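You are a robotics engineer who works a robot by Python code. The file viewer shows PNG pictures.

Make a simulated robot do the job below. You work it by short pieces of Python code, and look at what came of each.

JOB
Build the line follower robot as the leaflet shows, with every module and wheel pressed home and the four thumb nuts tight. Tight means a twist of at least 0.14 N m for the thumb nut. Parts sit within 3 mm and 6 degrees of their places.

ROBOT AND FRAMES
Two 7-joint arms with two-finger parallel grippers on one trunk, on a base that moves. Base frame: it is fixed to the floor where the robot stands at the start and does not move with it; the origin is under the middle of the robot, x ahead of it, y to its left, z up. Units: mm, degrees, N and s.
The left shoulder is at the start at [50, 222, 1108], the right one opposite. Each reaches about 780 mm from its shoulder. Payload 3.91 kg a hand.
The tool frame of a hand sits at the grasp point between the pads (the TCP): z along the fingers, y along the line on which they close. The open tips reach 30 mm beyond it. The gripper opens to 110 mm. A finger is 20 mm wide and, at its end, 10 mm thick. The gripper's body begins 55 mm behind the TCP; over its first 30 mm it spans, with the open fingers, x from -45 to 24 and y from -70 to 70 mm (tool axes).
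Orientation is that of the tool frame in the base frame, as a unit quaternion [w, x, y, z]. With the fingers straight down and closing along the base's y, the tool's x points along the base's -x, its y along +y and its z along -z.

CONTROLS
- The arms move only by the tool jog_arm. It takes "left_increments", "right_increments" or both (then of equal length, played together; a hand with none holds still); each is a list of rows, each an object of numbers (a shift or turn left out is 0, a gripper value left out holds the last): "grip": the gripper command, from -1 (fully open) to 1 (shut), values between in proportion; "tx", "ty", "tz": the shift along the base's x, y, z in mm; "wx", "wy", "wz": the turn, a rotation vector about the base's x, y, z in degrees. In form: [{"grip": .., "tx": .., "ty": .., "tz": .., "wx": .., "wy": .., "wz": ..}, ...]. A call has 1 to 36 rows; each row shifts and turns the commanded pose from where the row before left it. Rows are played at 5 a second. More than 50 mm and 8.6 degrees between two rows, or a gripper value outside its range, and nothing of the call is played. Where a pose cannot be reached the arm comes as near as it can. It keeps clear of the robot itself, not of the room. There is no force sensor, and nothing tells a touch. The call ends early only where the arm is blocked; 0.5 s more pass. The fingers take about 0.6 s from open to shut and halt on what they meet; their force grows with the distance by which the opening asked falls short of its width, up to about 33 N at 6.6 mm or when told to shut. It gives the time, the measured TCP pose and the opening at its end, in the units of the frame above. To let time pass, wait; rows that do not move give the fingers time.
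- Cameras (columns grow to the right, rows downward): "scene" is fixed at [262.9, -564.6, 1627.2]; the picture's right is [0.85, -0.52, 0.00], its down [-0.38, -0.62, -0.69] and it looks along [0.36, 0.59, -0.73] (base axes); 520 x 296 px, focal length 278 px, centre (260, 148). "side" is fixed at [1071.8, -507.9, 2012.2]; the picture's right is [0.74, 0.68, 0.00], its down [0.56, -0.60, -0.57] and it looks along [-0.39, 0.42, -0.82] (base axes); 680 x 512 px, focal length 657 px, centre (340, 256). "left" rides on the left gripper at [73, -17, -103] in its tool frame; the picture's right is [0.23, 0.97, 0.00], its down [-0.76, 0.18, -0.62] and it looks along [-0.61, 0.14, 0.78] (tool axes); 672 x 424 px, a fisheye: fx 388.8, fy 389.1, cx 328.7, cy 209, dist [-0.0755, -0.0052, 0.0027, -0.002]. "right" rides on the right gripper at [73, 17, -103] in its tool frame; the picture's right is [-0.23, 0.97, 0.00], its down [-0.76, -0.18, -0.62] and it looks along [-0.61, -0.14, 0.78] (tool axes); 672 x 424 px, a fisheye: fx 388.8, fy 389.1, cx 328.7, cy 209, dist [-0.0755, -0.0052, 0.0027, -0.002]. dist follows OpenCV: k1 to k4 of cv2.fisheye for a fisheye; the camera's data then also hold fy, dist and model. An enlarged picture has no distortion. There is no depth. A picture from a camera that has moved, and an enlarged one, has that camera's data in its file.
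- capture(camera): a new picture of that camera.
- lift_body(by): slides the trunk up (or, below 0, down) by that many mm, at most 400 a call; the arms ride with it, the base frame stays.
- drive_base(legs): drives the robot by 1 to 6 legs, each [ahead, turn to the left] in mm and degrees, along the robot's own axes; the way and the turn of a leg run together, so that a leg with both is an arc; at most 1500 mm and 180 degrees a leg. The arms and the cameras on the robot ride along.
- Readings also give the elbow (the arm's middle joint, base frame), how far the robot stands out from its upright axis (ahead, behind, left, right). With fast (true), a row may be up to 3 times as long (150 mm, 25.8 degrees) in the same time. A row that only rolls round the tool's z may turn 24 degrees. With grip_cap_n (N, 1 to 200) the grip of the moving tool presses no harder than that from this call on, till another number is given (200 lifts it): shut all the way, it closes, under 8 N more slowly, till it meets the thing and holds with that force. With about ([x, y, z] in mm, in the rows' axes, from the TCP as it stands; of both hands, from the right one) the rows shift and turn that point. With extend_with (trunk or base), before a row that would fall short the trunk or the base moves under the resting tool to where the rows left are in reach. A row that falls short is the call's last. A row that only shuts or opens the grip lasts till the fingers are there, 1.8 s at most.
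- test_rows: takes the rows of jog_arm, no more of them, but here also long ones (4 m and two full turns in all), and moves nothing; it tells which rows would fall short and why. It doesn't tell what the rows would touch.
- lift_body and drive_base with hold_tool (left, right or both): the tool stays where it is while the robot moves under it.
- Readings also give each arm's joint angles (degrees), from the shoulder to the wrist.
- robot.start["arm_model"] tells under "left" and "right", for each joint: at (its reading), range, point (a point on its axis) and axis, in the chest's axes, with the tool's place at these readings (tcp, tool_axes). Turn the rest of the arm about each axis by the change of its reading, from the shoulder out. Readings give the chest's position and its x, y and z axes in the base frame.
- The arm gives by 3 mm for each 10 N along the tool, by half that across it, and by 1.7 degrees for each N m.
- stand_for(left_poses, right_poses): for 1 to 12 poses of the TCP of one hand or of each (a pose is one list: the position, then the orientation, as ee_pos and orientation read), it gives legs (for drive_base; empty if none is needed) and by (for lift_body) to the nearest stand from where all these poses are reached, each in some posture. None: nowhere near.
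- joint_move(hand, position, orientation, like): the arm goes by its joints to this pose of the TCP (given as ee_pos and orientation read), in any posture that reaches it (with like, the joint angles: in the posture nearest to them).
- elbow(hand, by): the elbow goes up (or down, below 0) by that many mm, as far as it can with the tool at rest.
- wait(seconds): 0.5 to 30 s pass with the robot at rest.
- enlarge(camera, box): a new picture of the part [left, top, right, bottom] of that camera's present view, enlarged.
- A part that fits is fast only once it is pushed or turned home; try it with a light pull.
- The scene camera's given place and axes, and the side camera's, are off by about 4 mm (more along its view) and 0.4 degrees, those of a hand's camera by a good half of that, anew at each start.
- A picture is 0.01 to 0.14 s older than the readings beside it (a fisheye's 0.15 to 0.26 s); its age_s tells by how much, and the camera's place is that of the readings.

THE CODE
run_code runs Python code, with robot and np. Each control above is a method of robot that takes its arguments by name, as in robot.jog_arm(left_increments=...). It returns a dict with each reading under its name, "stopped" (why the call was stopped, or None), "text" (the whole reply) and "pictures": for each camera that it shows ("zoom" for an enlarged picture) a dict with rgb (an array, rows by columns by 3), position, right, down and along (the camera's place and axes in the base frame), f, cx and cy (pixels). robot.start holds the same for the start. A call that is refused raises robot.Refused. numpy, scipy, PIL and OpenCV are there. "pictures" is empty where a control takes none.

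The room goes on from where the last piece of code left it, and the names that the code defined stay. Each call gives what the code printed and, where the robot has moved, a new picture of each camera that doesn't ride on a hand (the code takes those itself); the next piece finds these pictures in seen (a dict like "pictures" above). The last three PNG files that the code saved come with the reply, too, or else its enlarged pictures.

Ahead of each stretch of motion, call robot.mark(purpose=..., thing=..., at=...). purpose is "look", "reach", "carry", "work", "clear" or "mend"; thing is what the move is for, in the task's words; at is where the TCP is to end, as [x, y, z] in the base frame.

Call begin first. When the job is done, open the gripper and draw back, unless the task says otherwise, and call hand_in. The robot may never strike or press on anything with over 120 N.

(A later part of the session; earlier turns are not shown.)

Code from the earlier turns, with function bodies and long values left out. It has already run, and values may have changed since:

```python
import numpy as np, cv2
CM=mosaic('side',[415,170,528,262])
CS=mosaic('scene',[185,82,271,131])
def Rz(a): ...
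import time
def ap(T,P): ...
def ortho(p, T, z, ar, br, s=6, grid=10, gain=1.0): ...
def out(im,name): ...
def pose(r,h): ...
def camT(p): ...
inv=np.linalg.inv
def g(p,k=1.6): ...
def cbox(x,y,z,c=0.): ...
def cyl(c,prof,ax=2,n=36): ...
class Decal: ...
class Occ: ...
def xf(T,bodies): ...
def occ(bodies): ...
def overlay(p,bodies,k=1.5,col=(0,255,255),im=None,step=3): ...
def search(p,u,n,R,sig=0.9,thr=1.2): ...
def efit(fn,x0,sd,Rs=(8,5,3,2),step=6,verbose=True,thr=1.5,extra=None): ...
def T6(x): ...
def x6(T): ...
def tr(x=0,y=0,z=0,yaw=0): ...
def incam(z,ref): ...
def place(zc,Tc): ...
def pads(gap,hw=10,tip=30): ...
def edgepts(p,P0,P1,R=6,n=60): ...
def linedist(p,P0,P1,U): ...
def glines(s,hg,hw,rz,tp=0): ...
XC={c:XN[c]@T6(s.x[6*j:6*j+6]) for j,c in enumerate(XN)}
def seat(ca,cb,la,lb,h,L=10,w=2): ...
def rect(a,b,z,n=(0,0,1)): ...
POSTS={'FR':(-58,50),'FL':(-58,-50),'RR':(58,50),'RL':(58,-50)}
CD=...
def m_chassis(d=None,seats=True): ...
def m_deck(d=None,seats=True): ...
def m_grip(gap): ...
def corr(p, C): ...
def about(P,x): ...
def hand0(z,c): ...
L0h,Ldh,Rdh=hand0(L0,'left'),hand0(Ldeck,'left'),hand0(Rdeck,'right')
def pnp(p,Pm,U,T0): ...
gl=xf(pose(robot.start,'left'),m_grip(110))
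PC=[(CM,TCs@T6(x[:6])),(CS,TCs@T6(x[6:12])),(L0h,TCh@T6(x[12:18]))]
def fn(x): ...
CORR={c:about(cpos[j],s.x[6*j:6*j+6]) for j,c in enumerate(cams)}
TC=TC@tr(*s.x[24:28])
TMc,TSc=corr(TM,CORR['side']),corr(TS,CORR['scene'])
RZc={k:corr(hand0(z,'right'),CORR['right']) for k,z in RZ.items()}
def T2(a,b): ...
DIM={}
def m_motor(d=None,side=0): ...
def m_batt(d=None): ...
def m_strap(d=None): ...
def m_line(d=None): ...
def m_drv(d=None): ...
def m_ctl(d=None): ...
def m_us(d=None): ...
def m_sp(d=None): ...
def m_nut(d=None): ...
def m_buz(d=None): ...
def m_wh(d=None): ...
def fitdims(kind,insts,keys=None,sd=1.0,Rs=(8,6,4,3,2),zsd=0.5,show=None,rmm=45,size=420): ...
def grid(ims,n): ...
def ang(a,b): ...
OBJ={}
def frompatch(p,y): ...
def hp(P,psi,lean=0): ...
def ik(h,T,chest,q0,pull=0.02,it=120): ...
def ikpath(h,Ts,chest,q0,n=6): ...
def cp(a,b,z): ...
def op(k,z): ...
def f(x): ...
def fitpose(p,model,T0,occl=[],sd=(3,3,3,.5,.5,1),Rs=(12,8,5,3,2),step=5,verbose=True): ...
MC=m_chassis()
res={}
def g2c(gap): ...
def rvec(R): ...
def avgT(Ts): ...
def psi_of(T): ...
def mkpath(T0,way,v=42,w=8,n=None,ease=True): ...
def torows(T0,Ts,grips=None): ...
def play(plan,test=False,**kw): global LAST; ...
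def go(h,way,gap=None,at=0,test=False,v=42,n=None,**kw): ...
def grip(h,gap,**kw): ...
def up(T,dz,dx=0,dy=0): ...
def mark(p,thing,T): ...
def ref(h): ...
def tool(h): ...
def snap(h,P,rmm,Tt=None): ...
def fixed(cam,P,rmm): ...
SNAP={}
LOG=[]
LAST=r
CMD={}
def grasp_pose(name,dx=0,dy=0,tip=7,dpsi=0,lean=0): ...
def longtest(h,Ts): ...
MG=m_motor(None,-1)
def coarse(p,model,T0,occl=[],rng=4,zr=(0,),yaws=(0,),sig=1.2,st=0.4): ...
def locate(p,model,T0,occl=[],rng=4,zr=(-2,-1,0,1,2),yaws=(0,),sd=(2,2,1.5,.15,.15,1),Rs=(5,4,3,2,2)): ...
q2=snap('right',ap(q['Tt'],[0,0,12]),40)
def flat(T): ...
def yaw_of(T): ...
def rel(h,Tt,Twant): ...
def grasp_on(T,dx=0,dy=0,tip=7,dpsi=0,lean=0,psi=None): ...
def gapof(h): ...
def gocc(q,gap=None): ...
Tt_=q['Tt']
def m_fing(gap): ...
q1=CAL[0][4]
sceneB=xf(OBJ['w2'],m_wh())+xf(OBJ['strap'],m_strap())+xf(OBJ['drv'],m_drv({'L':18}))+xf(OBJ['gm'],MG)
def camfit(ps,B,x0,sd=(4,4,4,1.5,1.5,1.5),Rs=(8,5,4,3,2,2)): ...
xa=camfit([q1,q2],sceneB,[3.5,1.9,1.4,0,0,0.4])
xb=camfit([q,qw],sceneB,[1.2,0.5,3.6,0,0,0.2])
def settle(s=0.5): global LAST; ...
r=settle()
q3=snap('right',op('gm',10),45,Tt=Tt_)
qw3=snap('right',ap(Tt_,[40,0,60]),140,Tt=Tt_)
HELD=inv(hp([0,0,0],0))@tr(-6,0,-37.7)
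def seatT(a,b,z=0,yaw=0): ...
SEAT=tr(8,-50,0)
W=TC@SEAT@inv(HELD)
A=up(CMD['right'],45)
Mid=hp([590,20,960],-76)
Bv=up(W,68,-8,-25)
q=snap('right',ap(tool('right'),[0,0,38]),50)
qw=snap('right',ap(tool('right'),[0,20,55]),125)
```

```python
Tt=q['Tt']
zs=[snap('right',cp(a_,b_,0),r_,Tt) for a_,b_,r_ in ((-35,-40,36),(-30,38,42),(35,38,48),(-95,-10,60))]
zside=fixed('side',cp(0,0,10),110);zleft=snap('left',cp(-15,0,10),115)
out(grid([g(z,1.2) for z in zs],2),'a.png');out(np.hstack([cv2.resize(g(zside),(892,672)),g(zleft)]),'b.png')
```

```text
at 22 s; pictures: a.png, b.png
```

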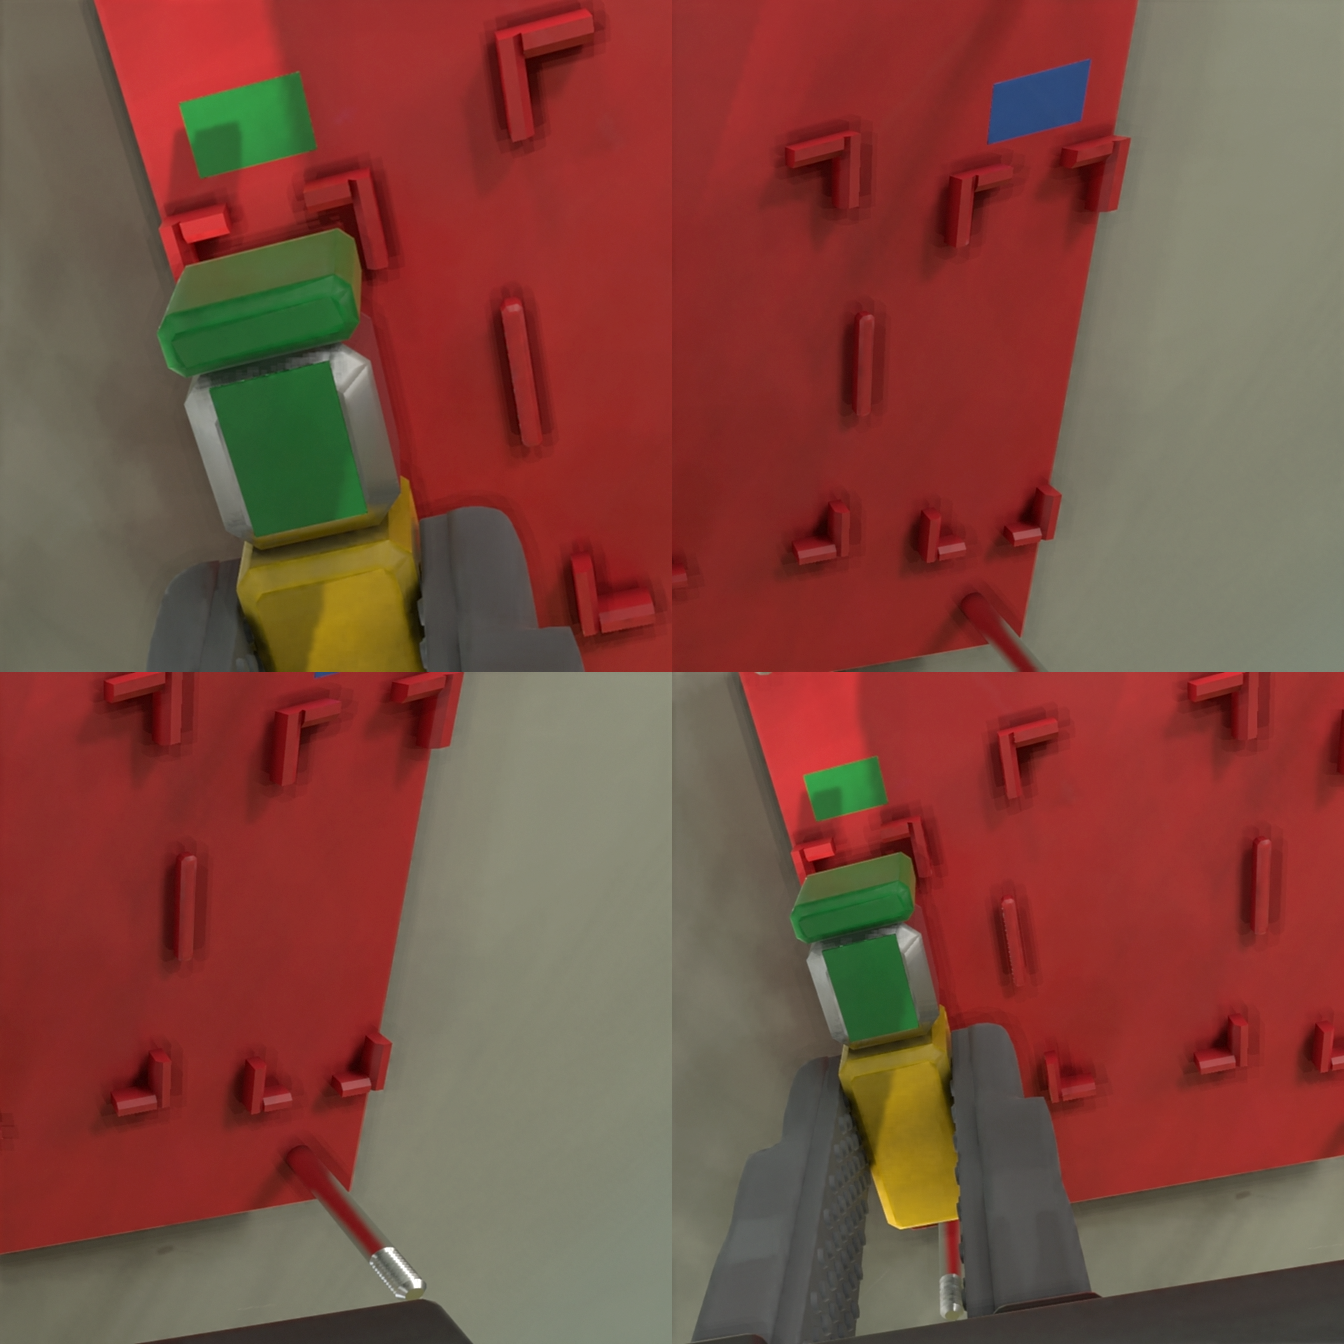

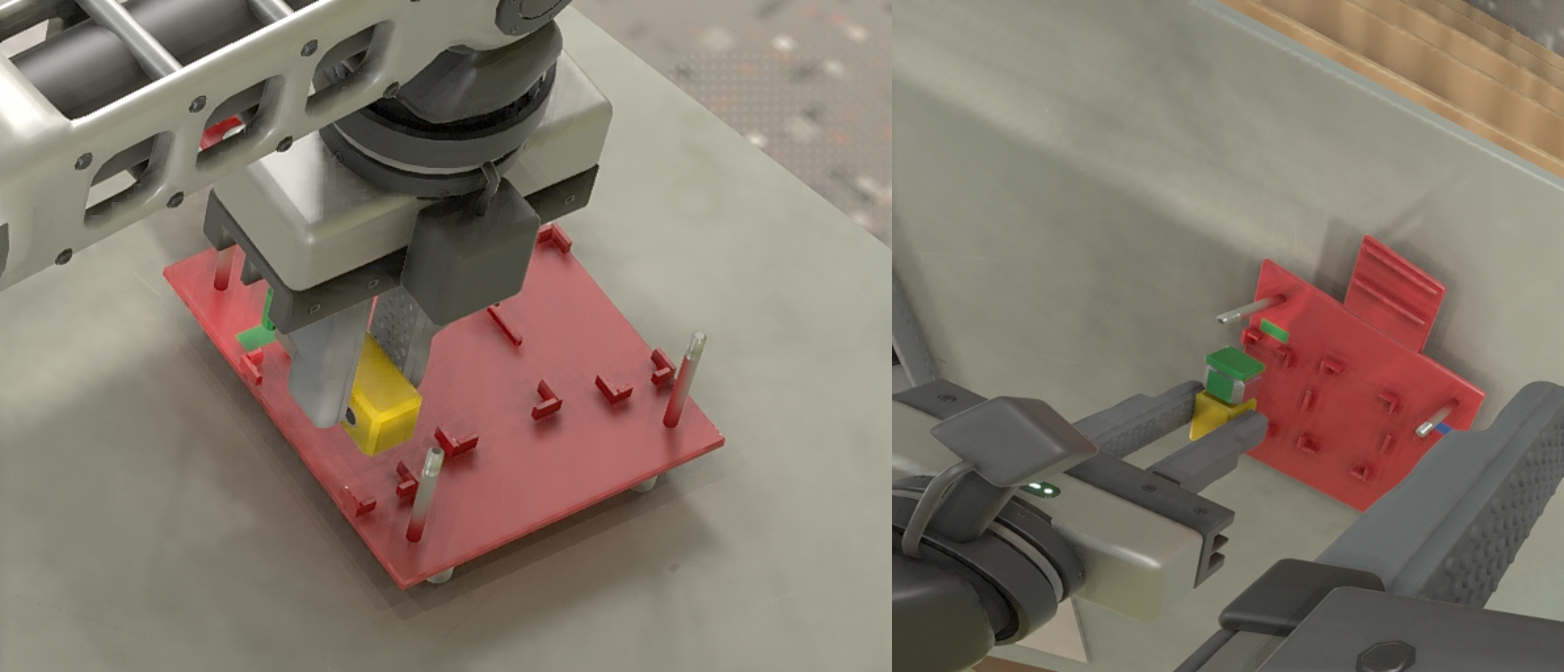

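```python
lib8=r'''
def wall(inner,sgn,span,h,w,cw,ch,axis):
    prof=[(inner,0),(inner,h-ch),(inner+sgn*cw,h),(inner+sgn*w,h),(inner+sgn*w,0)]
    return np.array([[p,s,z] if axis==0 else [s,p,z] for p,z in prof for s in span],float)
def seat(ca,cb,la,lb,h,L=10,w=2,L2=None,cw=1.0,ch=1.2):
    B=[]
    for sa in (1,-1):
        for sb in (1,-1):
            B.append(wall(cb+sb*lb,sb,(ca+sa*(la+w),ca+sa*(la+w-L)),h,w,cw,ch,1))
            B.append(wall(ca+sa*la,sa,(cb+sb*(lb+w-(L2 or L)),cb+sb*(lb+0.05)),h,w,cw,ch,0))
    return B
def m_chassis(d=None,seats=True):
    d={**CD,**(d or {})}
    B=[cbox((-d['pa'],d['pa']),(-d['pb'],d['pb']),(-d['th'],0),0.5),cbox((-d['ta'],-d['pa']+1),(-d['tb'],d['tb']),(-d['th'],-0.01),0.5)]
    for a,b in POSTS.values(): B.append(cyl([a,b,0],[(d['pr'],0),(d['pr'],d['ph']-d['pc']),(d['pt'],d['ph'])],n=24))
    for s in (1,-1): B.append(rect((d['qa']-4,d['qa']+4),(s*d['qb']-7,s*d['qb']+7),d['qz']))
    if seats:
        k=dict(w=d['w'],cw=d['cw'],ch=d['ch'])
        for s in (1,-1): B+=seat(d['ma'],s*d['mb'],d['mla'],d['mlb'],d['mh'],L=d['L'],L2=d['L2'],**k)+[cbox((-d['sl'],d['sl']),(s*d['sb']-d['sw'],s*d['sb']+d['sw']),(-1,d['rh']),0.6)]
        B+=seat(d['ba'],0,d['bla'],d['blb'],d['bh'],L=d['L'],**k)
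        B+=[cbox((r-d['sw'],r+d['sw']),(-20,20),(-1,d['rh2']),0.6) for r in (d['r1'],d['r2'])]
    return B
'''
open('lib8.py','w').write(lib8); exec(lib8)
CD.update(pc=2,pt=1.4,qb=50,qz=0.2,w=2,cw=1,ch=1.2,mb=50,L=10,L2=7,sl=8.3,sw=1.1,rh2=2.5,pa=72.5,pb=63,th=3,mh=5,bh=6)
MC=m_chassis()
Tm=locate(q,MG,Tt@HELD,gocc(q),rng=2,zr=(-1,0,1),sd=(1,.5,1,.2,.3,.3))
occR=gocc(q)+occ(xf(Tm,MG))
Tc=locate(qw,MC,TC,occR,rng=3)
print(x6(Tc),x6(inv(Tt)@Tm@np.diag([-1,1,-1,1.])))
groups=[([qw]+zs[:3],Tc,occR),([CM],PC[0][1],[]),([L0h],PC[2][1],gl),([res['L1'][0]],res['L1'][1],[]),([res['R1'][0]],res['R1'][1],xf(pose(LOG[0][1],'right')@inv(pose(LOG[0][1],'right'))@camT(res['R1'][0])@inv(XC['right']),m_grip(110)))]
keys=['pa','pb','th','ta','tb','ph','pr','pc','pt','qa','qb','ma','mb','mla','mlb','mh','ba','bla','blb','bh','r1','r2','rh','rh2','sb','w','cw','ch','L','L2','sl','sw']
n=len(groups)
def fn(x):
    B=m_chassis(dict(zip(keys,x[6*n:])));o=[]
    for i,(ps,T,oc) in enumerate(groups):
        Bi=xf(T@T6(x[6*i:6*i+6]),B)+oc;o+=[(p,Bi) for p in ps]
    return o
t0=time.time()
x=efit(fn,np.r_[np.zeros(6*n),[CD[k] for k in keys]],np.r_[[2,2,2,.3,.3,.3]*n,np.ones(len(keys))*0.5],Rs=(5,4,3,2,2,2),step=4)
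print(time.time()-t0,x[:6*n].reshape(-1,6),{k:round(float(v),2) for k,v in zip(keys,x[6*n:])})
V=fn(x);out(grid([overlay(*V[i],k=1.2) for i in (1,2,3)]+[overlay(*V[6],k=1.2)],2),'a.png')
```

```text
fit [(516, 632, 0.61)] sd [0.09 0.06 0.16 0.16 0.15 0.09]
  fit [(900, 962, 0.55)] sd [0.07 0.05 0.15 0.11 0.09 0.05]
[674.07 364.61 840.07   0.02   0.19 -20.26] [ 8.07 -0.2  37.69 -0.04 -0.16 -0.13]
  fit [(1138, 1211, 0.44), (857, 984, 0.24), (1314, 1404, 0.38), (1310, 1375, 0.38), (2029, 2157, 0.42), (2016, 2160, 0.41), (2194, 2283, 0.45), (1595, 1765, 0.4)] sd [0.05 0.02 0.11 0.05 0.04 0.02 0.49 0.51 0.87 0.07 0.07 0.04 0.17 0.23 0.35 0.08 0.07 0.04 0.18 0.08 0.35 0.1  0.09 0.03 0.13 0.18 0.3  0.09 0.08
 0.04 0.05 0.05 0.1  0.09 0.04 0.21 0.03 0.25 0.11 0.05 0.05 0.04 0.04 0.03 0.02 0.06 0.04 0.03 0.03 0.08 0.09 0.09 0.1  0.17 0.04 0.02 0.02 0.05
 0.03 0.05 0.11 0.02]
12.327523231506348 [[ 0.26  0.15 -0.66 -0.2   0.06 -0.01]
 [ 0.36 -0.34  0.37  0.07  0.08  0.04]
 [ 0.06  0.04 -0.23  0.07 -0.05  0.02]
 [ 0.37 -0.14 -0.77  0.   -0.11  0.02]
 [-1.7  -2.06  3.1  -0.36  0.19  0.1 ]] {'pa': 72.91, 'pb': 63.47, 'th': 1.54, 'ta': 120.61, 'tb': 22.47, 'ph': 47.95, 'pr': 2.46, 'pc': 1.42, 'pt': 1.36, 'qa': -33.66, 'qb': 50.08, 'ma': 8.25, 'mb': 50.01, 'mla': 32.44, 'mlb': 9.9, 'mh': 5.95, 'ba': 0.3, 'bla': 34.47, 'blb': 18.88, 'bh': 6.75, 'r1': -118.77, 'r2': -96.31, 'rh': 2.3, 'rh2': 2.37, 'sb': 24.35, 'w': 2.5, 'cw': 1.01, 'ch': 1.28, 'L': 9.88, 'L2': 7.63, 'sl': 8.68, 'sw': 0.59}
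at 22 s; pictures: a.png
```

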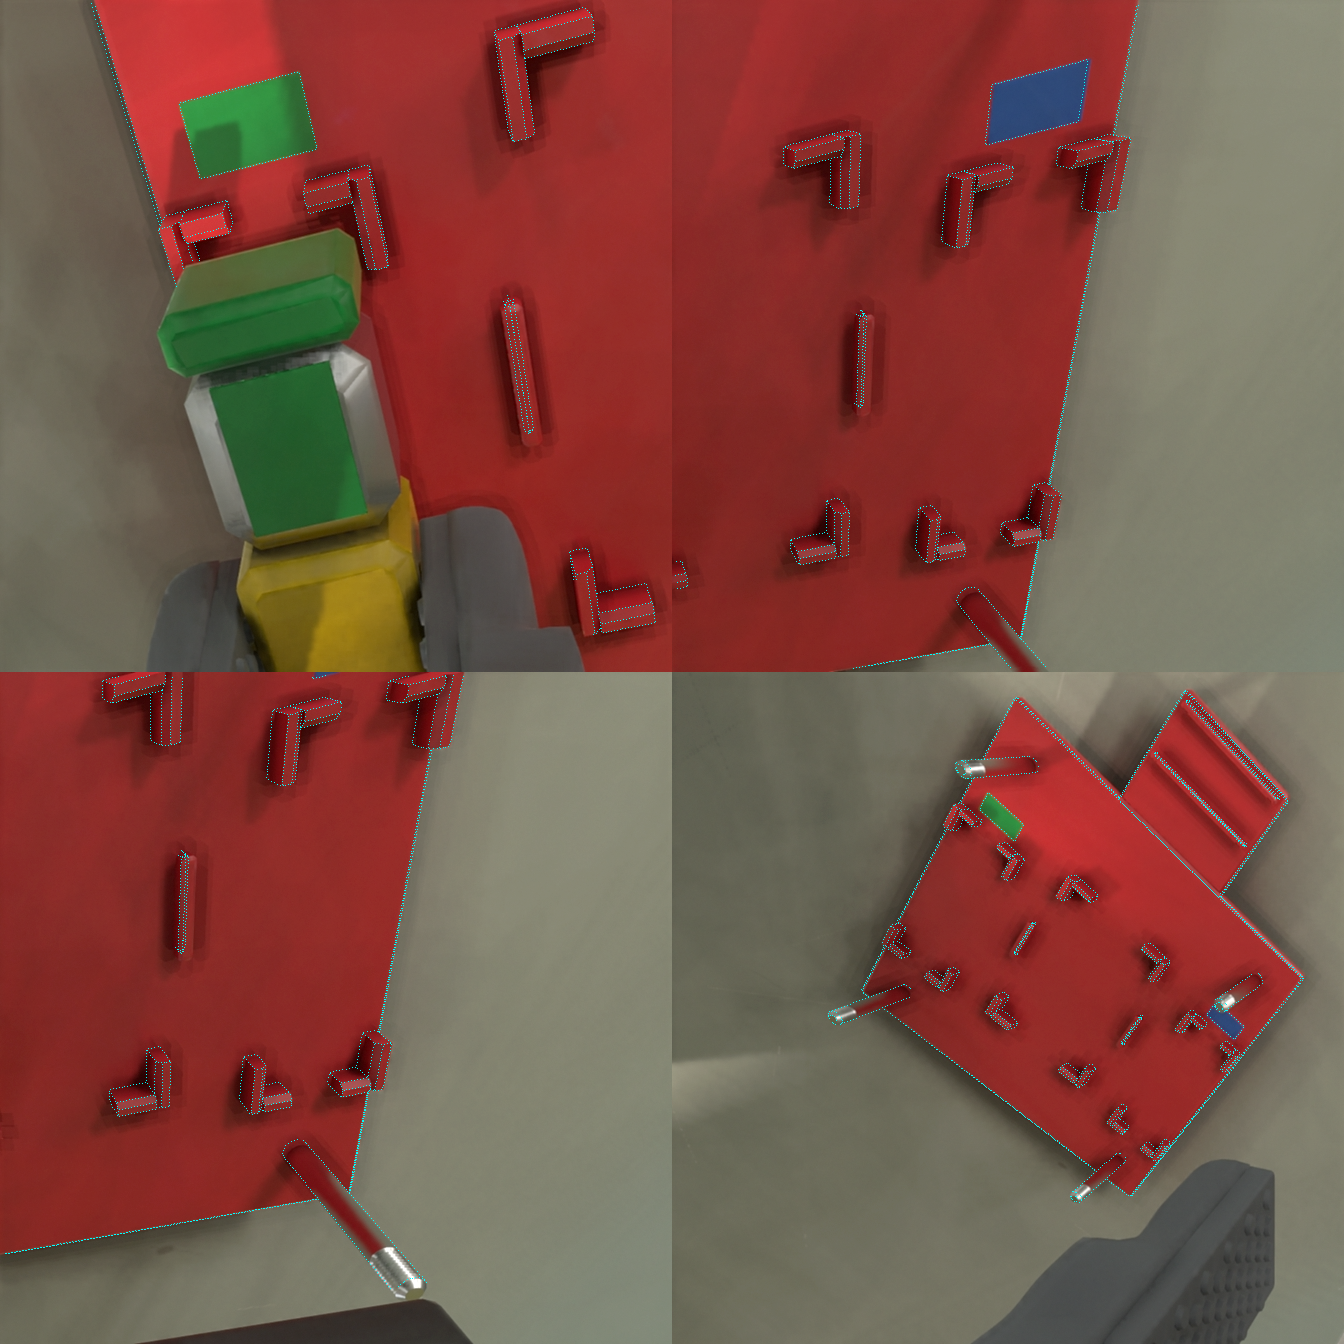

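```python
CD.update({k:float(v) for k,v in zip(keys,x[6*n:])});CD.update(sw=1.25,rh=3,rh2=3,sl=9)
Tc=Tc@T6(x[:6]);MC=m_chassis()
mk=list(DIM['motor'])
gm0=tr(519.53,-271.42,823.27,-133.18)
grp=[([q,zs[0]],Tm,gocc(q)),([q3],tr(-1.42,-.34,-1.68)@gm0,gocc(q3,38)),([q1],tr(516.03,-273.29,821.83,-133.56),gocc(q1,38)),([TMc],gm0,[]),([RZc['gm']],gm0,[])]
n=len(grp)
def fn(x):
    B=m_motor(dict(zip(mk,x[6*n:])),-1);o=[]
    for i,(ps,T,oc) in enumerate(grp):
        Bi=xf(T@T6(x[6*i:6*i+6]),B)+oc;o+=[(p,Bi) for p in ps]
    return o
x=efit(fn,np.r_[np.zeros(6*n),[DIM['motor'][k] for k in mk]],np.r_[[1,1,1,.2,.2,.3]*n,np.ones(len(mk))*0.4],Rs=(6,4,3,2,2,2),step=4)
print(x[:6*n].reshape(-1,6),{k:round(float(v),2) for k,v in zip(mk,x[6*n:])})
V=fn(x);DIM['motor'].update({k:float(v) for k,v in zip(mk,x[6*n:])});MG=m_motor(None,-1);Tm=Tm@T6(x[:6])
print('motor in chassis',x6(inv(Tc)@Tm))
out(grid([overlay(*V[i],k=1.2) for i in (0,2)],2),'a.png')
# cross-check with the side camera
Ts_c=locate(zside,MC,TC,xf(Tt,m_grip(18.3))+occ(xf(Tm,MG)),rng=2,zr=(0,),sd=(2,2,.01,.05,.05,.5),Rs=(3,2,2))
print('side: chassis',x6(Ts_c))
out(overlay(zside,xf(Ts_c@inv(Tc)@Tm,MG)+xf(Ts_c,MC)+xf(Ts_c@inv(Tc)@Tt,m_fing(18.3)+m_grip(18.3)[:1])),'b.png')
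```

```text
fit [(658, 801, 0.37), (726, 960, 0.34), (831, 988, 0.26), (752, 882, 0.22), (426, 464, 0.39), (697, 755, 0.44)] sd [0.11 0.05 0.25 0.1  0.11 0.05 0.12 0.05 0.25 0.12 0.13 0.05 0.13 0.05 0.33 0.13 0.14 0.06 0.17 0.42 0.87 0.19 0.18 0.17 0.16 0.45 0.61 0.17 0.16
 0.15 0.05 0.02 0.1  0.04 0.02 0.02 0.1  0.02 0.06 0.03 0.13 0.2  0.22]
[[-0.14  0.09  0.46  0.06 -0.03  0.04]
 [-0.01 -0.07  0.12 -0.02  0.03 -0.11]
 [-0.12  0.04  0.36  0.   -0.03 -0.  ]
 [-0.09 -0.05 -0.11  0.01 -0.04 -0.13]
 [ 0.13 -0.07 -0.06 -0.03  0.03  0.08]] {'L': 32.02, 'w': 9.5, 'h': 22.24, 'x1': -6.01, 'c': 2.01, 'sw': 9.51, 'sh': 19.69, 'sc': 3.54, 'x2': -28.01, 'cw': 10.18, 'chh': 20.05, 'hx': 19.96, 'hz': 10.72}
motor in chassis [  5.46 -48.86  22.01   0.22  -0.14   0.23]
  fit [(868, 950, 0.4)] sd [0.07 0.06 0.01 0.05 0.05 0.06]
side: chassis [675.72 364.68 839.93   0.01  -0.   -20.17]
at 22 s; pictures: a.png, b.png
```

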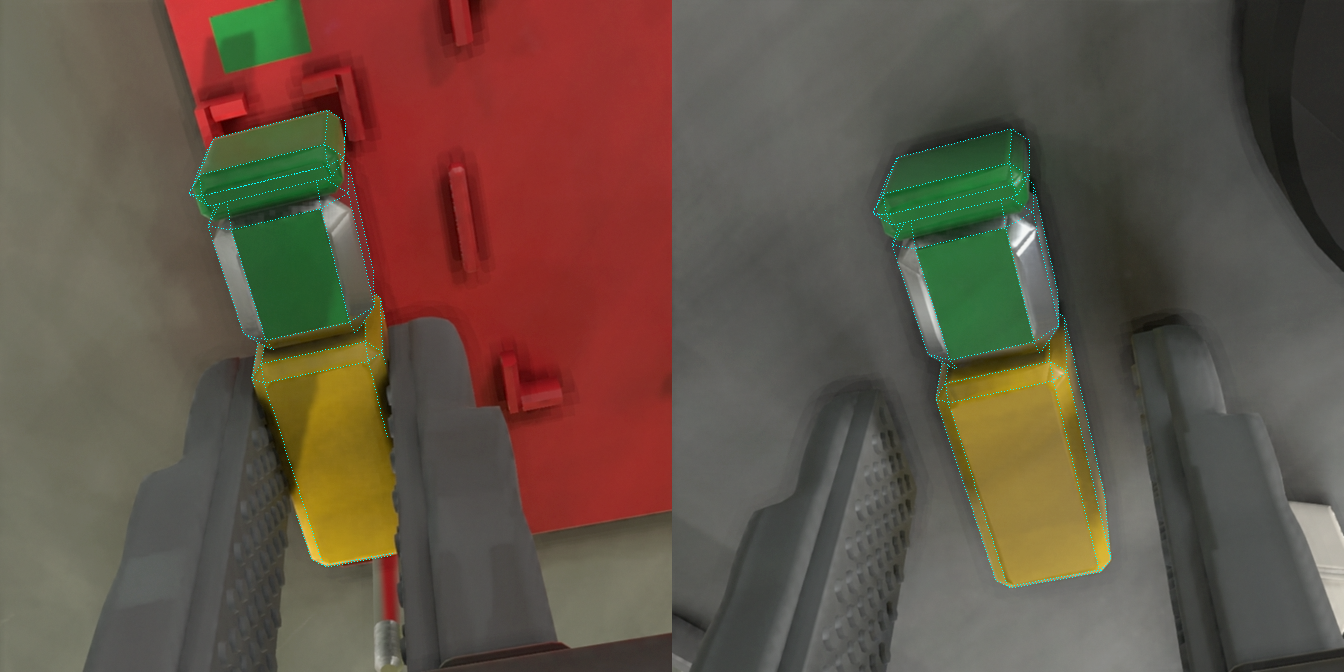

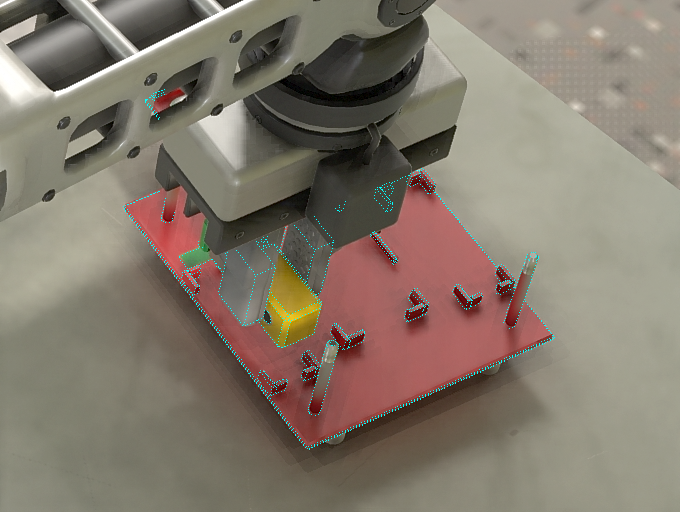

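```python
lib8+=r'''
def m_motor(d=None,side=0):
    d={**DIM['motor'],**(d or {})}
    B=[cbox((d['x1'],d['L']),(-d['w'],d['w']),(0,d['h']),d['c']),cbox((d['x2']-d['ov'],d['x1']+d['ov2']),(-d['sw'],d['sw']),(0.5,d['sh']),d['sc']),cbox((-d['L'],d['x2']),(-d['cw'],d['cw']),(0,d['chh']),d['cc'])]
    if side: B.append(Decal(cyl([d['hx'],0,d['hz']],[(3.2,side*(d['w']+0.1))],ax=1,n=20),[0,side,0]))
    return B
'''
open('lib8.py','w').write(lib8); exec(lib8)
DIM['motor'].update(x2=-26,cw=9.5,chh=20,cc=1.5,ov=0.3,ov2=0.3)
mk=list(DIM['motor']);grp[0]=([q,zs[0]],Tm,gocc(q))
x=efit(fn,np.r_[np.zeros(6*n),[DIM['motor'][k] for k in mk]],np.r_[[1,1,1,.2,.2,.3]*n,np.ones(len(mk))*0.4],Rs=(6,4,3,2,2,2),step=4,verbose=False)
print(x[:6],{k:round(float(v),2) for k,v in zip(mk,x[6*n:])})
DIM['motor'].update({k:float(v) for k,v in zip(mk,x[6*n:])});MG=m_motor(None,-1);Tm=Tm@T6(x[:6])
print('motor in chassis',x6(inv(Tc)@Tm))
lib9=r'''
def aim(h,Tt,Tp,Tgoal):
    """command that takes the held part from Tp to Tgoal (shift and yaw only)"""
    dy=rvec(Tgoal[:3,:3]@Tp[:3,:3].T)[2];D=tr(*Tgoal[:3,3],dy)@tr(*(-Tp[:3,3]));return rel(h,Tt,D@Tt)
def measure(h,part,held,base,Tb,cen=(0,0,0),rp=48,rb=120,rng=2.5,hrng=1.5,show='a.png',extra=[],hsd=(1,.5,1,.2,.4,.4)):
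    Tt=tool(h);Tp=Tt@held;q=snap(h,ap(Tp,[0,0,8]),rp,Tt);qw=snap(h,ap(Tb,cen),rb,Tt)
    if hrng>0: Tp=locate(q,part,Tp,gocc(q),rng=hrng,zr=(-1,0,1),sd=hsd)
    oc=gocc(q)+occ(xf(Tp,part))+extra
    Tb=coarse(qw,base,Tb,oc,rng,(-2,-1,0,1,2))
    x=efit(lambda x:[(p,xf(Tb@T6(x),base)+oc) for p in (qw,q)],np.zeros(6),(2,2,2,.15,.15,1),Rs=(5,3,2,2),step=5);Tb=Tb@T6(x)
    print('base',x6(Tb),'part in tool',x6(inv(Tt)@Tp@np.diag([-1,1,-1,1.])),'\npart in base',x6(inv(Tb)@Tp))
    if show: out(np.hstack([overlay(p,xf(Tp,part)+xf(Tb,base)+gocc(p)+extra,k=1.3) for p in (q,qw)]),show)
    return dict(Tt=Tt,Tp=Tp,Tb=Tb,held=inv(Tt)@Tp,q=q,qw=qw,cmd=CMD[h].copy())
'''
open('lib9.py','w').write(lib9); exec(lib9)
HELD=inv(Tt)@Tm;SEAT=tr(CD['ma'],-50,0);TC=Tc
go('right',[aim('right',Tt,Tm,Tc@SEAT@tr(0,0,8.5))],n=3);settle()
M=measure('right',MG,HELD,MC,TC,cen=(0,-15,0),hrng=0.5)
```

```text
[ 0.2  -0.03 -0.14  0.04 -0.13  0.09] {'L': 32.04, 'w': 9.52, 'h': 22.14, 'x1': -6.03, 'c': 2.01, 'sw': 9.53, 'sh': 19.55, 'sc': 3.54, 'x2': -25.95, 'cw': 9.54, 'chh': 19.21, 'hx': 19.93, 'hz': 10.69, 'cc': 1.4, 'ov': 0.53, 'ov2': 0.52}
motor in chassis [  5.65 -48.89  21.87   0.27  -0.27   0.32]
 t=22.6 right cmd [673.36 311.13 884.25] psi -20.5 off [-0.5  0.6  2.2] [-0.1  0.4 -0.2] gap 18.3 J [ 88  24 -93  86 -91  86 -84]
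  fit [(555, 605, 0.28)] sd [0.08 0.06 0.15 0.15 0.14 0.08]
  fit [(961, 1004, 0.38), (639, 683, 0.31)] sd [0.03 0.02 0.07 0.07 0.06 0.03]
base [675.56 364.68 839.63  -0.16   0.28 -20.33] part in tool [ 8.04 -0.16 37.45 -0.16 -0.31 -0.25] 
part in base [  7.91 -50.21   9.03   0.28  -0.21  -0.2 ]
at 23 s; pictures: scene, side, a.png
```

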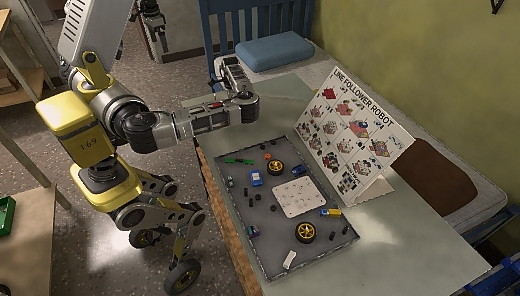

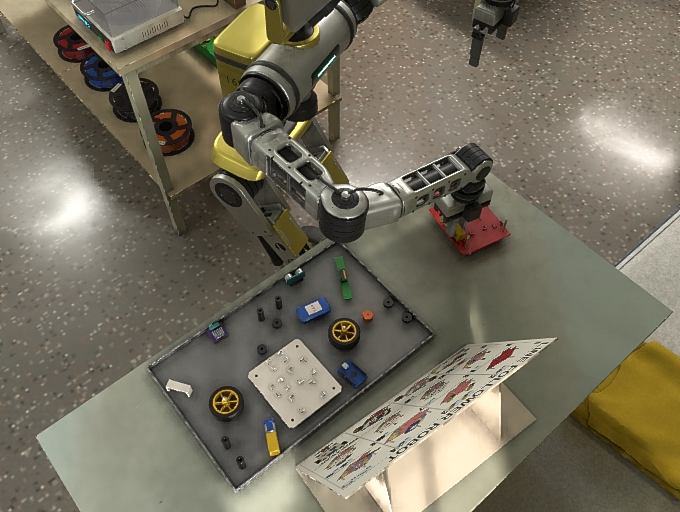

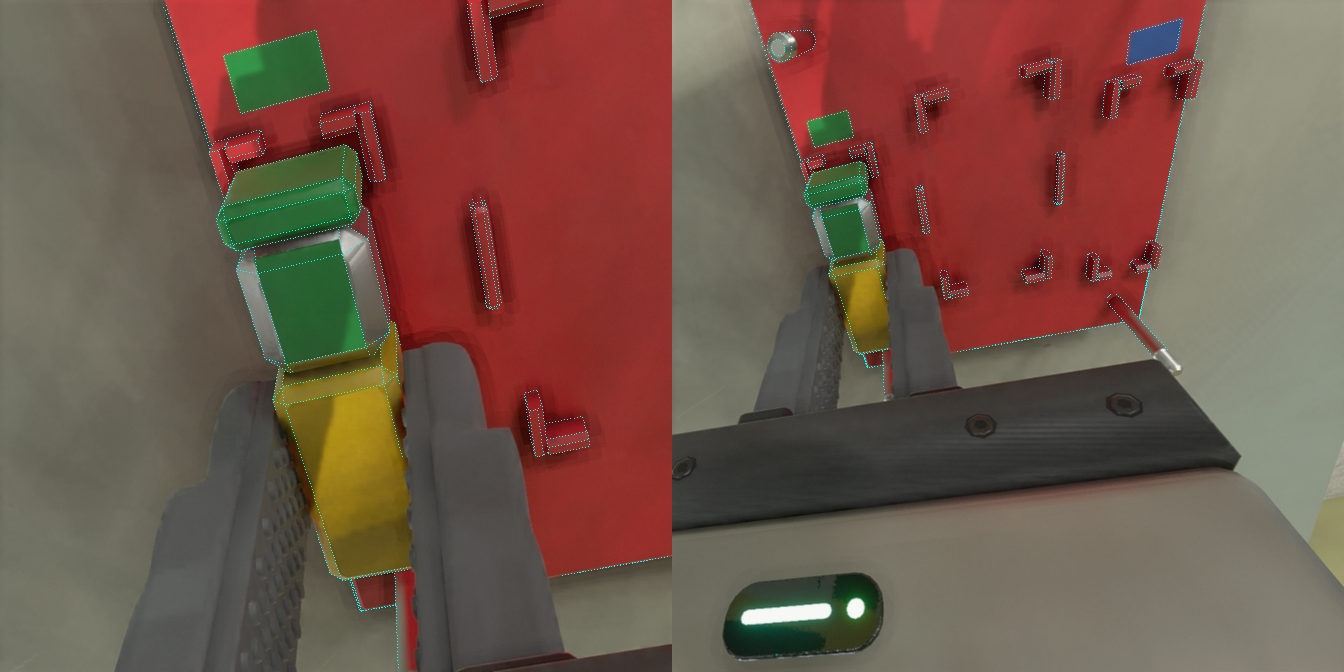

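```python
zf=fixed('side',cp(65,0,-10),62)
Tcs=Ts_c
ims=[ortho(zf,Tcs,z,(40,90),(-70,70),5,gain=1.5) for z in (-17,-20)]
CSc=corr(CS,CORR['scene'])
out(np.hstack(ims+[cv2.resize(g(zf),(930,700))]),'a.png')
for u,v in [(457,147)]: pass
zt=fixed('side',[500,545,820],30);zl_=snap('left',[502,545,820],40)
out(np.hstack([cv2.resize(g(zt),(892,672)),g(zl_)]),'b.png')
```

```text
at 23 s; pictures: a.png, b.png
```

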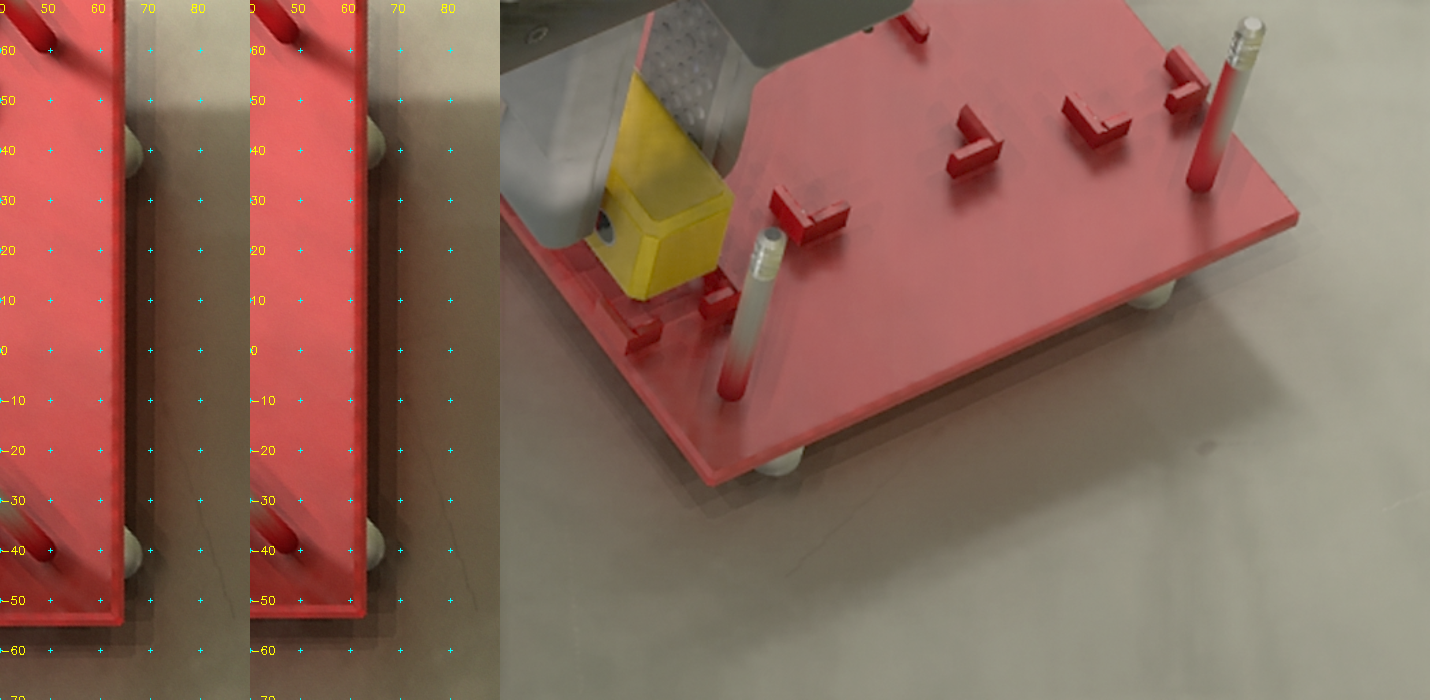

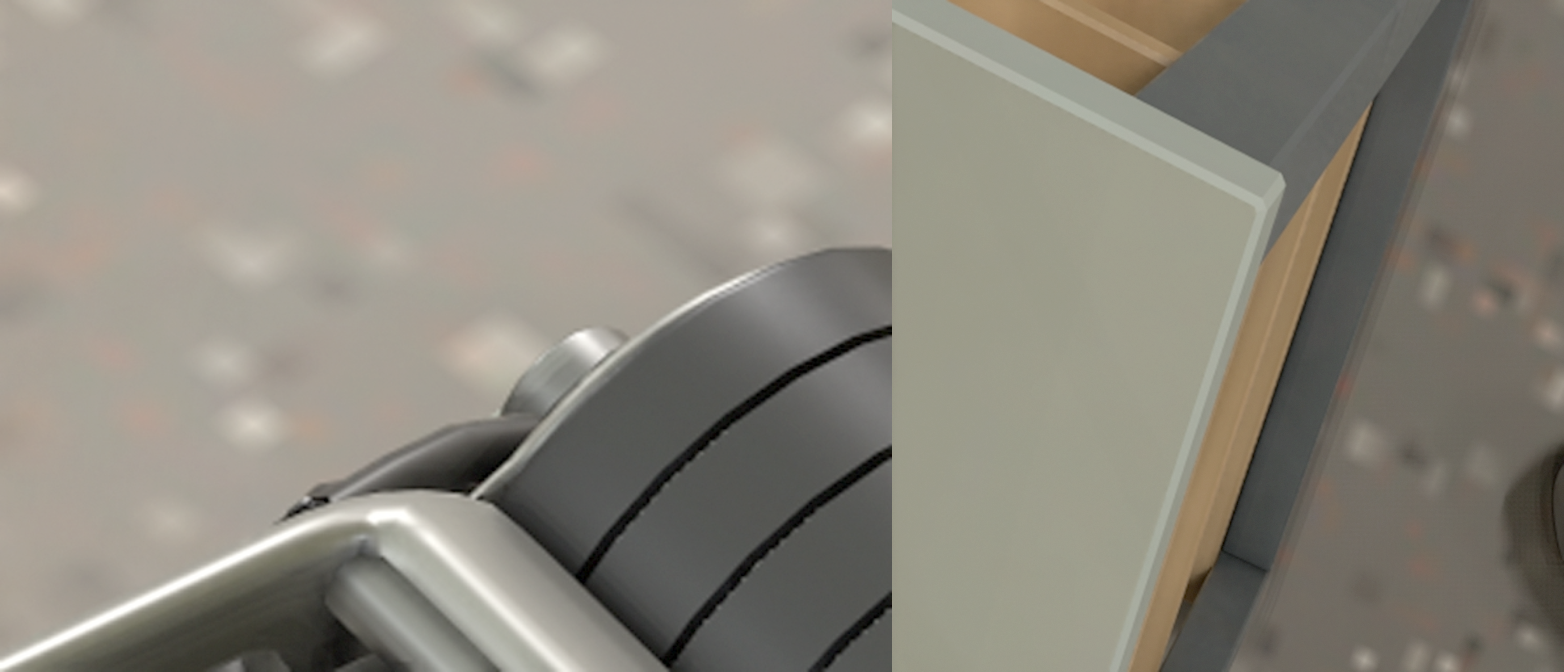

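```python
HELD=M['held'];TC=M['Tb']
C0_=aim('right',M['Tt'],M['Tp'],TC@SEAT)   # command at which the part just sits
mark('work','green motor',C0_)
play({'right':([up(C0_,5),up(C0_,1.5),up(C0_,-1),up(C0_,-3)],None)});settle()
M=measure('right',MG,HELD,MC,TC,cen=(0,-15,0),hrng=0.5)
```

```text
t=24.5 right cmd [673.71 311.22 872.21] psi -20.3 off [1.  0.4 5.2] [ 0.2 -0.  -0.2] gap 18.3 J [ 87  24 -93  86 -92  85 -84]
  fit [(548, 604, 0.29)] sd [0.09 0.06 0.16 0.15 0.15 0.08]
  fit [(1017, 1057, 0.36), (720, 774, 0.38)] sd [0.03 0.02 0.06 0.06 0.06 0.02]
base [676.02 364.28 839.36   0.06   0.13 -20.19] part in tool [ 8.   -0.17 37.52 -0.18 -0.32 -0.27] 
part in base [  8.27 -49.96   0.72   0.35  -0.38  -0.07]
at 25 s; pictures: scene, side, a.png
```

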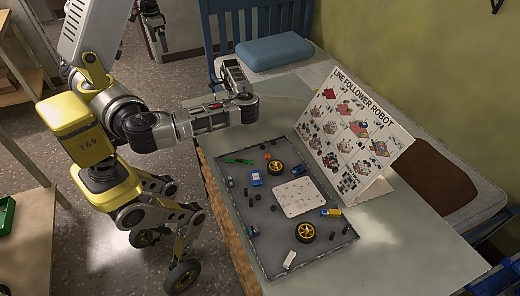

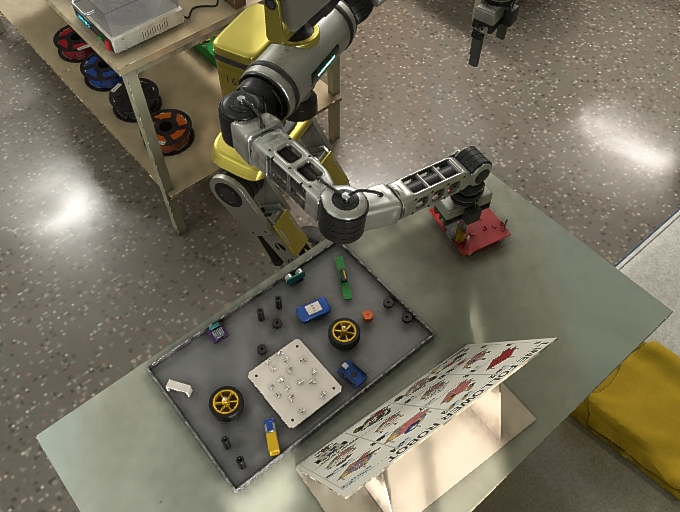

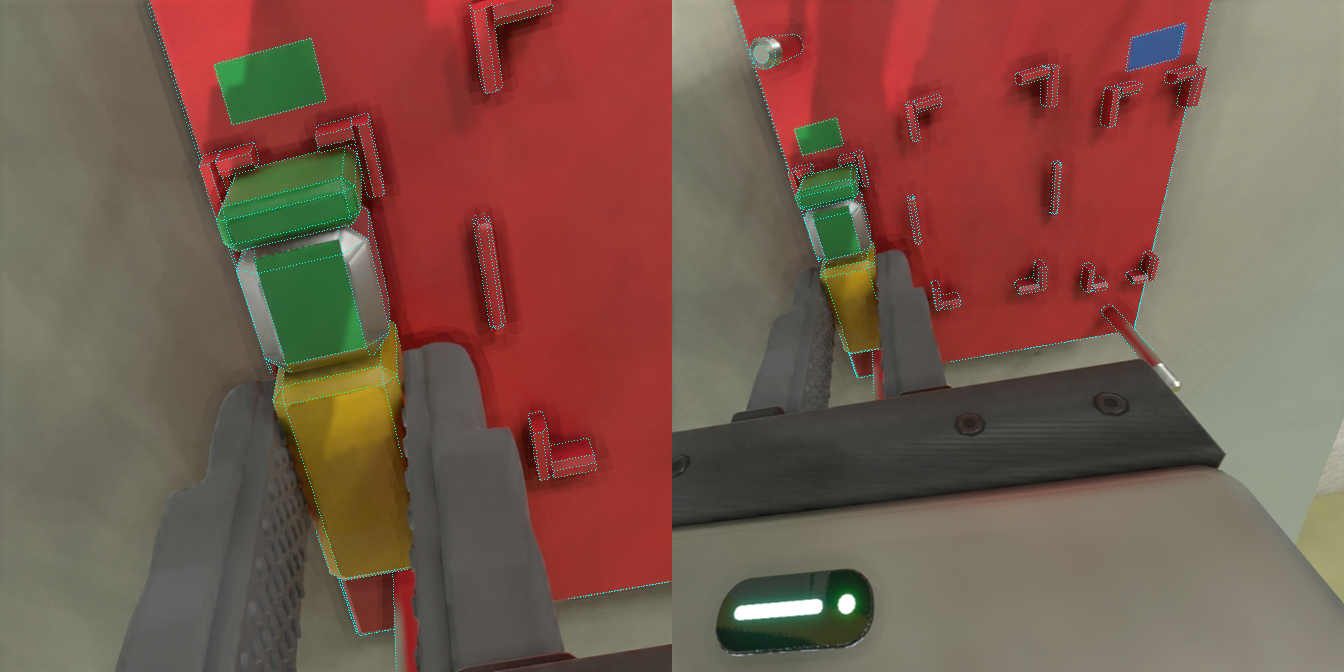

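```python
play({'right':([up(C0_,-4.5),up(C0_,-6)],None)});settle()
M1=measure('right',MG,M['held'],MC,TC,cen=(0,-15,0),hrng=0.5,show=None)
play({'right':([up(C0_,-2),up(C0_,1),up(C0_,3)],None)});settle()
M2=measure('right',MG,M['held'],MC,up(TC,1),cen=(0,-15,0),hrng=0.5)
```

```text
t=25.4 right cmd [673.71 311.22 869.21] psi -20.3 off [0.9 0.2 8.1] [ 0.4 -0.2 -0.1] gap 18.3 J [ 87  24 -93  86 -92  85 -84]
  fit [(551, 603, 0.29)] sd [0.09 0.06 0.16 0.15 0.15 0.08]
  fit [(1016, 1066, 0.4), (741, 789, 0.42)] sd [0.03 0.02 0.06 0.06 0.06 0.03]
base [675.79 364.39 839.6    0.21   0.09 -20.11] part in tool [ 7.99 -0.17 37.54 -0.2  -0.31 -0.26] 
part in base [  8.31 -49.98   0.55   0.47  -0.38  -0.07]
 t=27.0 right cmd [673.71 311.22 878.21] psi -20.3 off [-0.5  0.5  0.6] [ 0.   0.1 -0.1] gap 18.3 J [ 87  24 -93  86 -92  85 -84]
  fit [(552, 605, 0.29)] sd [0.09 0.06 0.16 0.15 0.15 0.08]
  fit [(1012, 1053, 0.39), (704, 767, 0.34)] sd [0.03 0.02 0.06 0.06 0.06 0.02]
base [674.79 364.47 840.74  -0.05   0.26 -20.04] part in tool [ 8.   -0.16 37.5  -0.21 -0.34 -0.27] 
part in base [  8.26 -49.95   0.82   0.4   -0.39  -0.13]
at 27 s; pictures: scene, side, a.png
```

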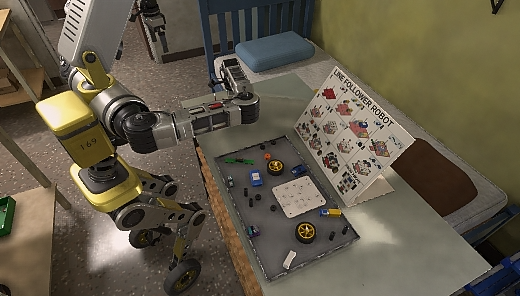

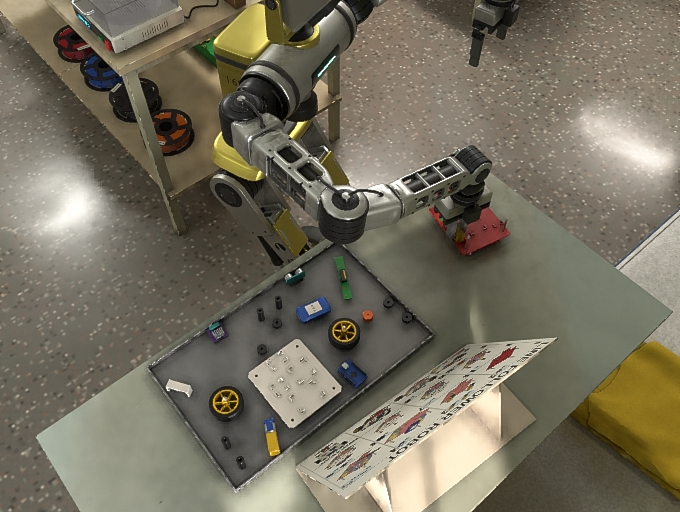

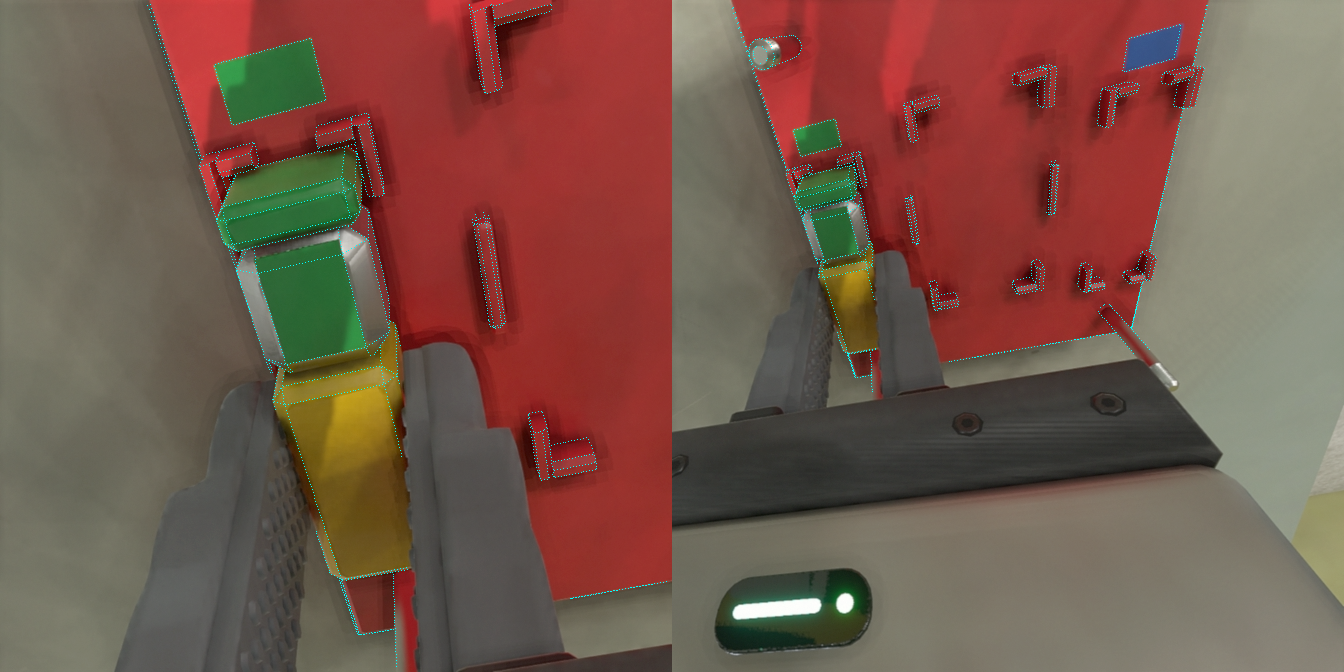

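```python
lib10=r'''
def release(h,Cdown,gap,thing,lift=0):
    mark('clear',thing,up(Cdown,60));Ts=[Cdown,Cdown] if np.abs(CMD[h]-Cdown).max()>1e-6 else [Cdown]
    play({h:(Ts,{len(Ts)-1:gap})})
def findpart(h,name,model,rmm=48,rng=3,yaws=(0,),zc=8,extra=[],show='a.png',sd=(2,2,1,.1,.1,1)):
    settle();q=snap(h,ap(OBJ[name],[0,0,zc]),rmm);T=locate(q,model,OBJ[name],gocc(q)+extra,rng=rng,zr=(-1.5,-.75,0,.75,1.5),yaws=yaws,sd=sd)
    print(name,x6(T),'was',x6(OBJ[name]))
    if show: out(overlay(q,xf(T,model)+gocc(q)+extra,k=1.4),show)
    return q,T
def pick(h,q,T,Gw,gap=0,**kw):
    Gc=rel(h,q['Tt'],Gw);Ts=mkpath(CMD[h],[up(Gc,14),Gc],v=20)
    play({h:(Ts+[Gc,Gc],{len(Ts)+1:gap})},**kw);return inv(Gw)@flat(T)
'''
open('lib10.py','w').write(lib10); exec(lib10)
TC=flat(M['Tb'])
release('right',up(C0_,0.7),32,'green motor')
G=grasp_on(OBJ['bm'],dx=4,tip=8.5)
mark('reach','blue motor',G)
go('right',[up(CMD['right'],55),hp([670,20,955],-27),up(G,45)],v=[35,48,45])
MB=m_motor(None,1)
q,T=findpart('right','bm',MB)
```

```text
t=28.1 right cmd [673.71 311.22 875.91] psi -20.3 off [0.3 0.1 2.5] [ 0.1 -0.  -0.1] gap 32.5 J [ 87  24 -93  86 -92  85 -84]
 t=32.7 right cmd [ 704.62 -286.42  907.14] psi -34.8 off [-0.3 -1.9  0.3] [0.1 0.1 0.1] gap 32.5 J [  87   79  -89   48  -89   88 -162]
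  fit [(703, 761, 0.26)] sd [0.07 0.03 0.17 0.08 0.09 0.06]
bm [ 700.17 -285.26  823.19   -0.01   -0.01  -34.62] was [ 701.33 -284.13  823.64    0.      0.    -34.81]
at 33 s; pictures: scene, side, a.png
```

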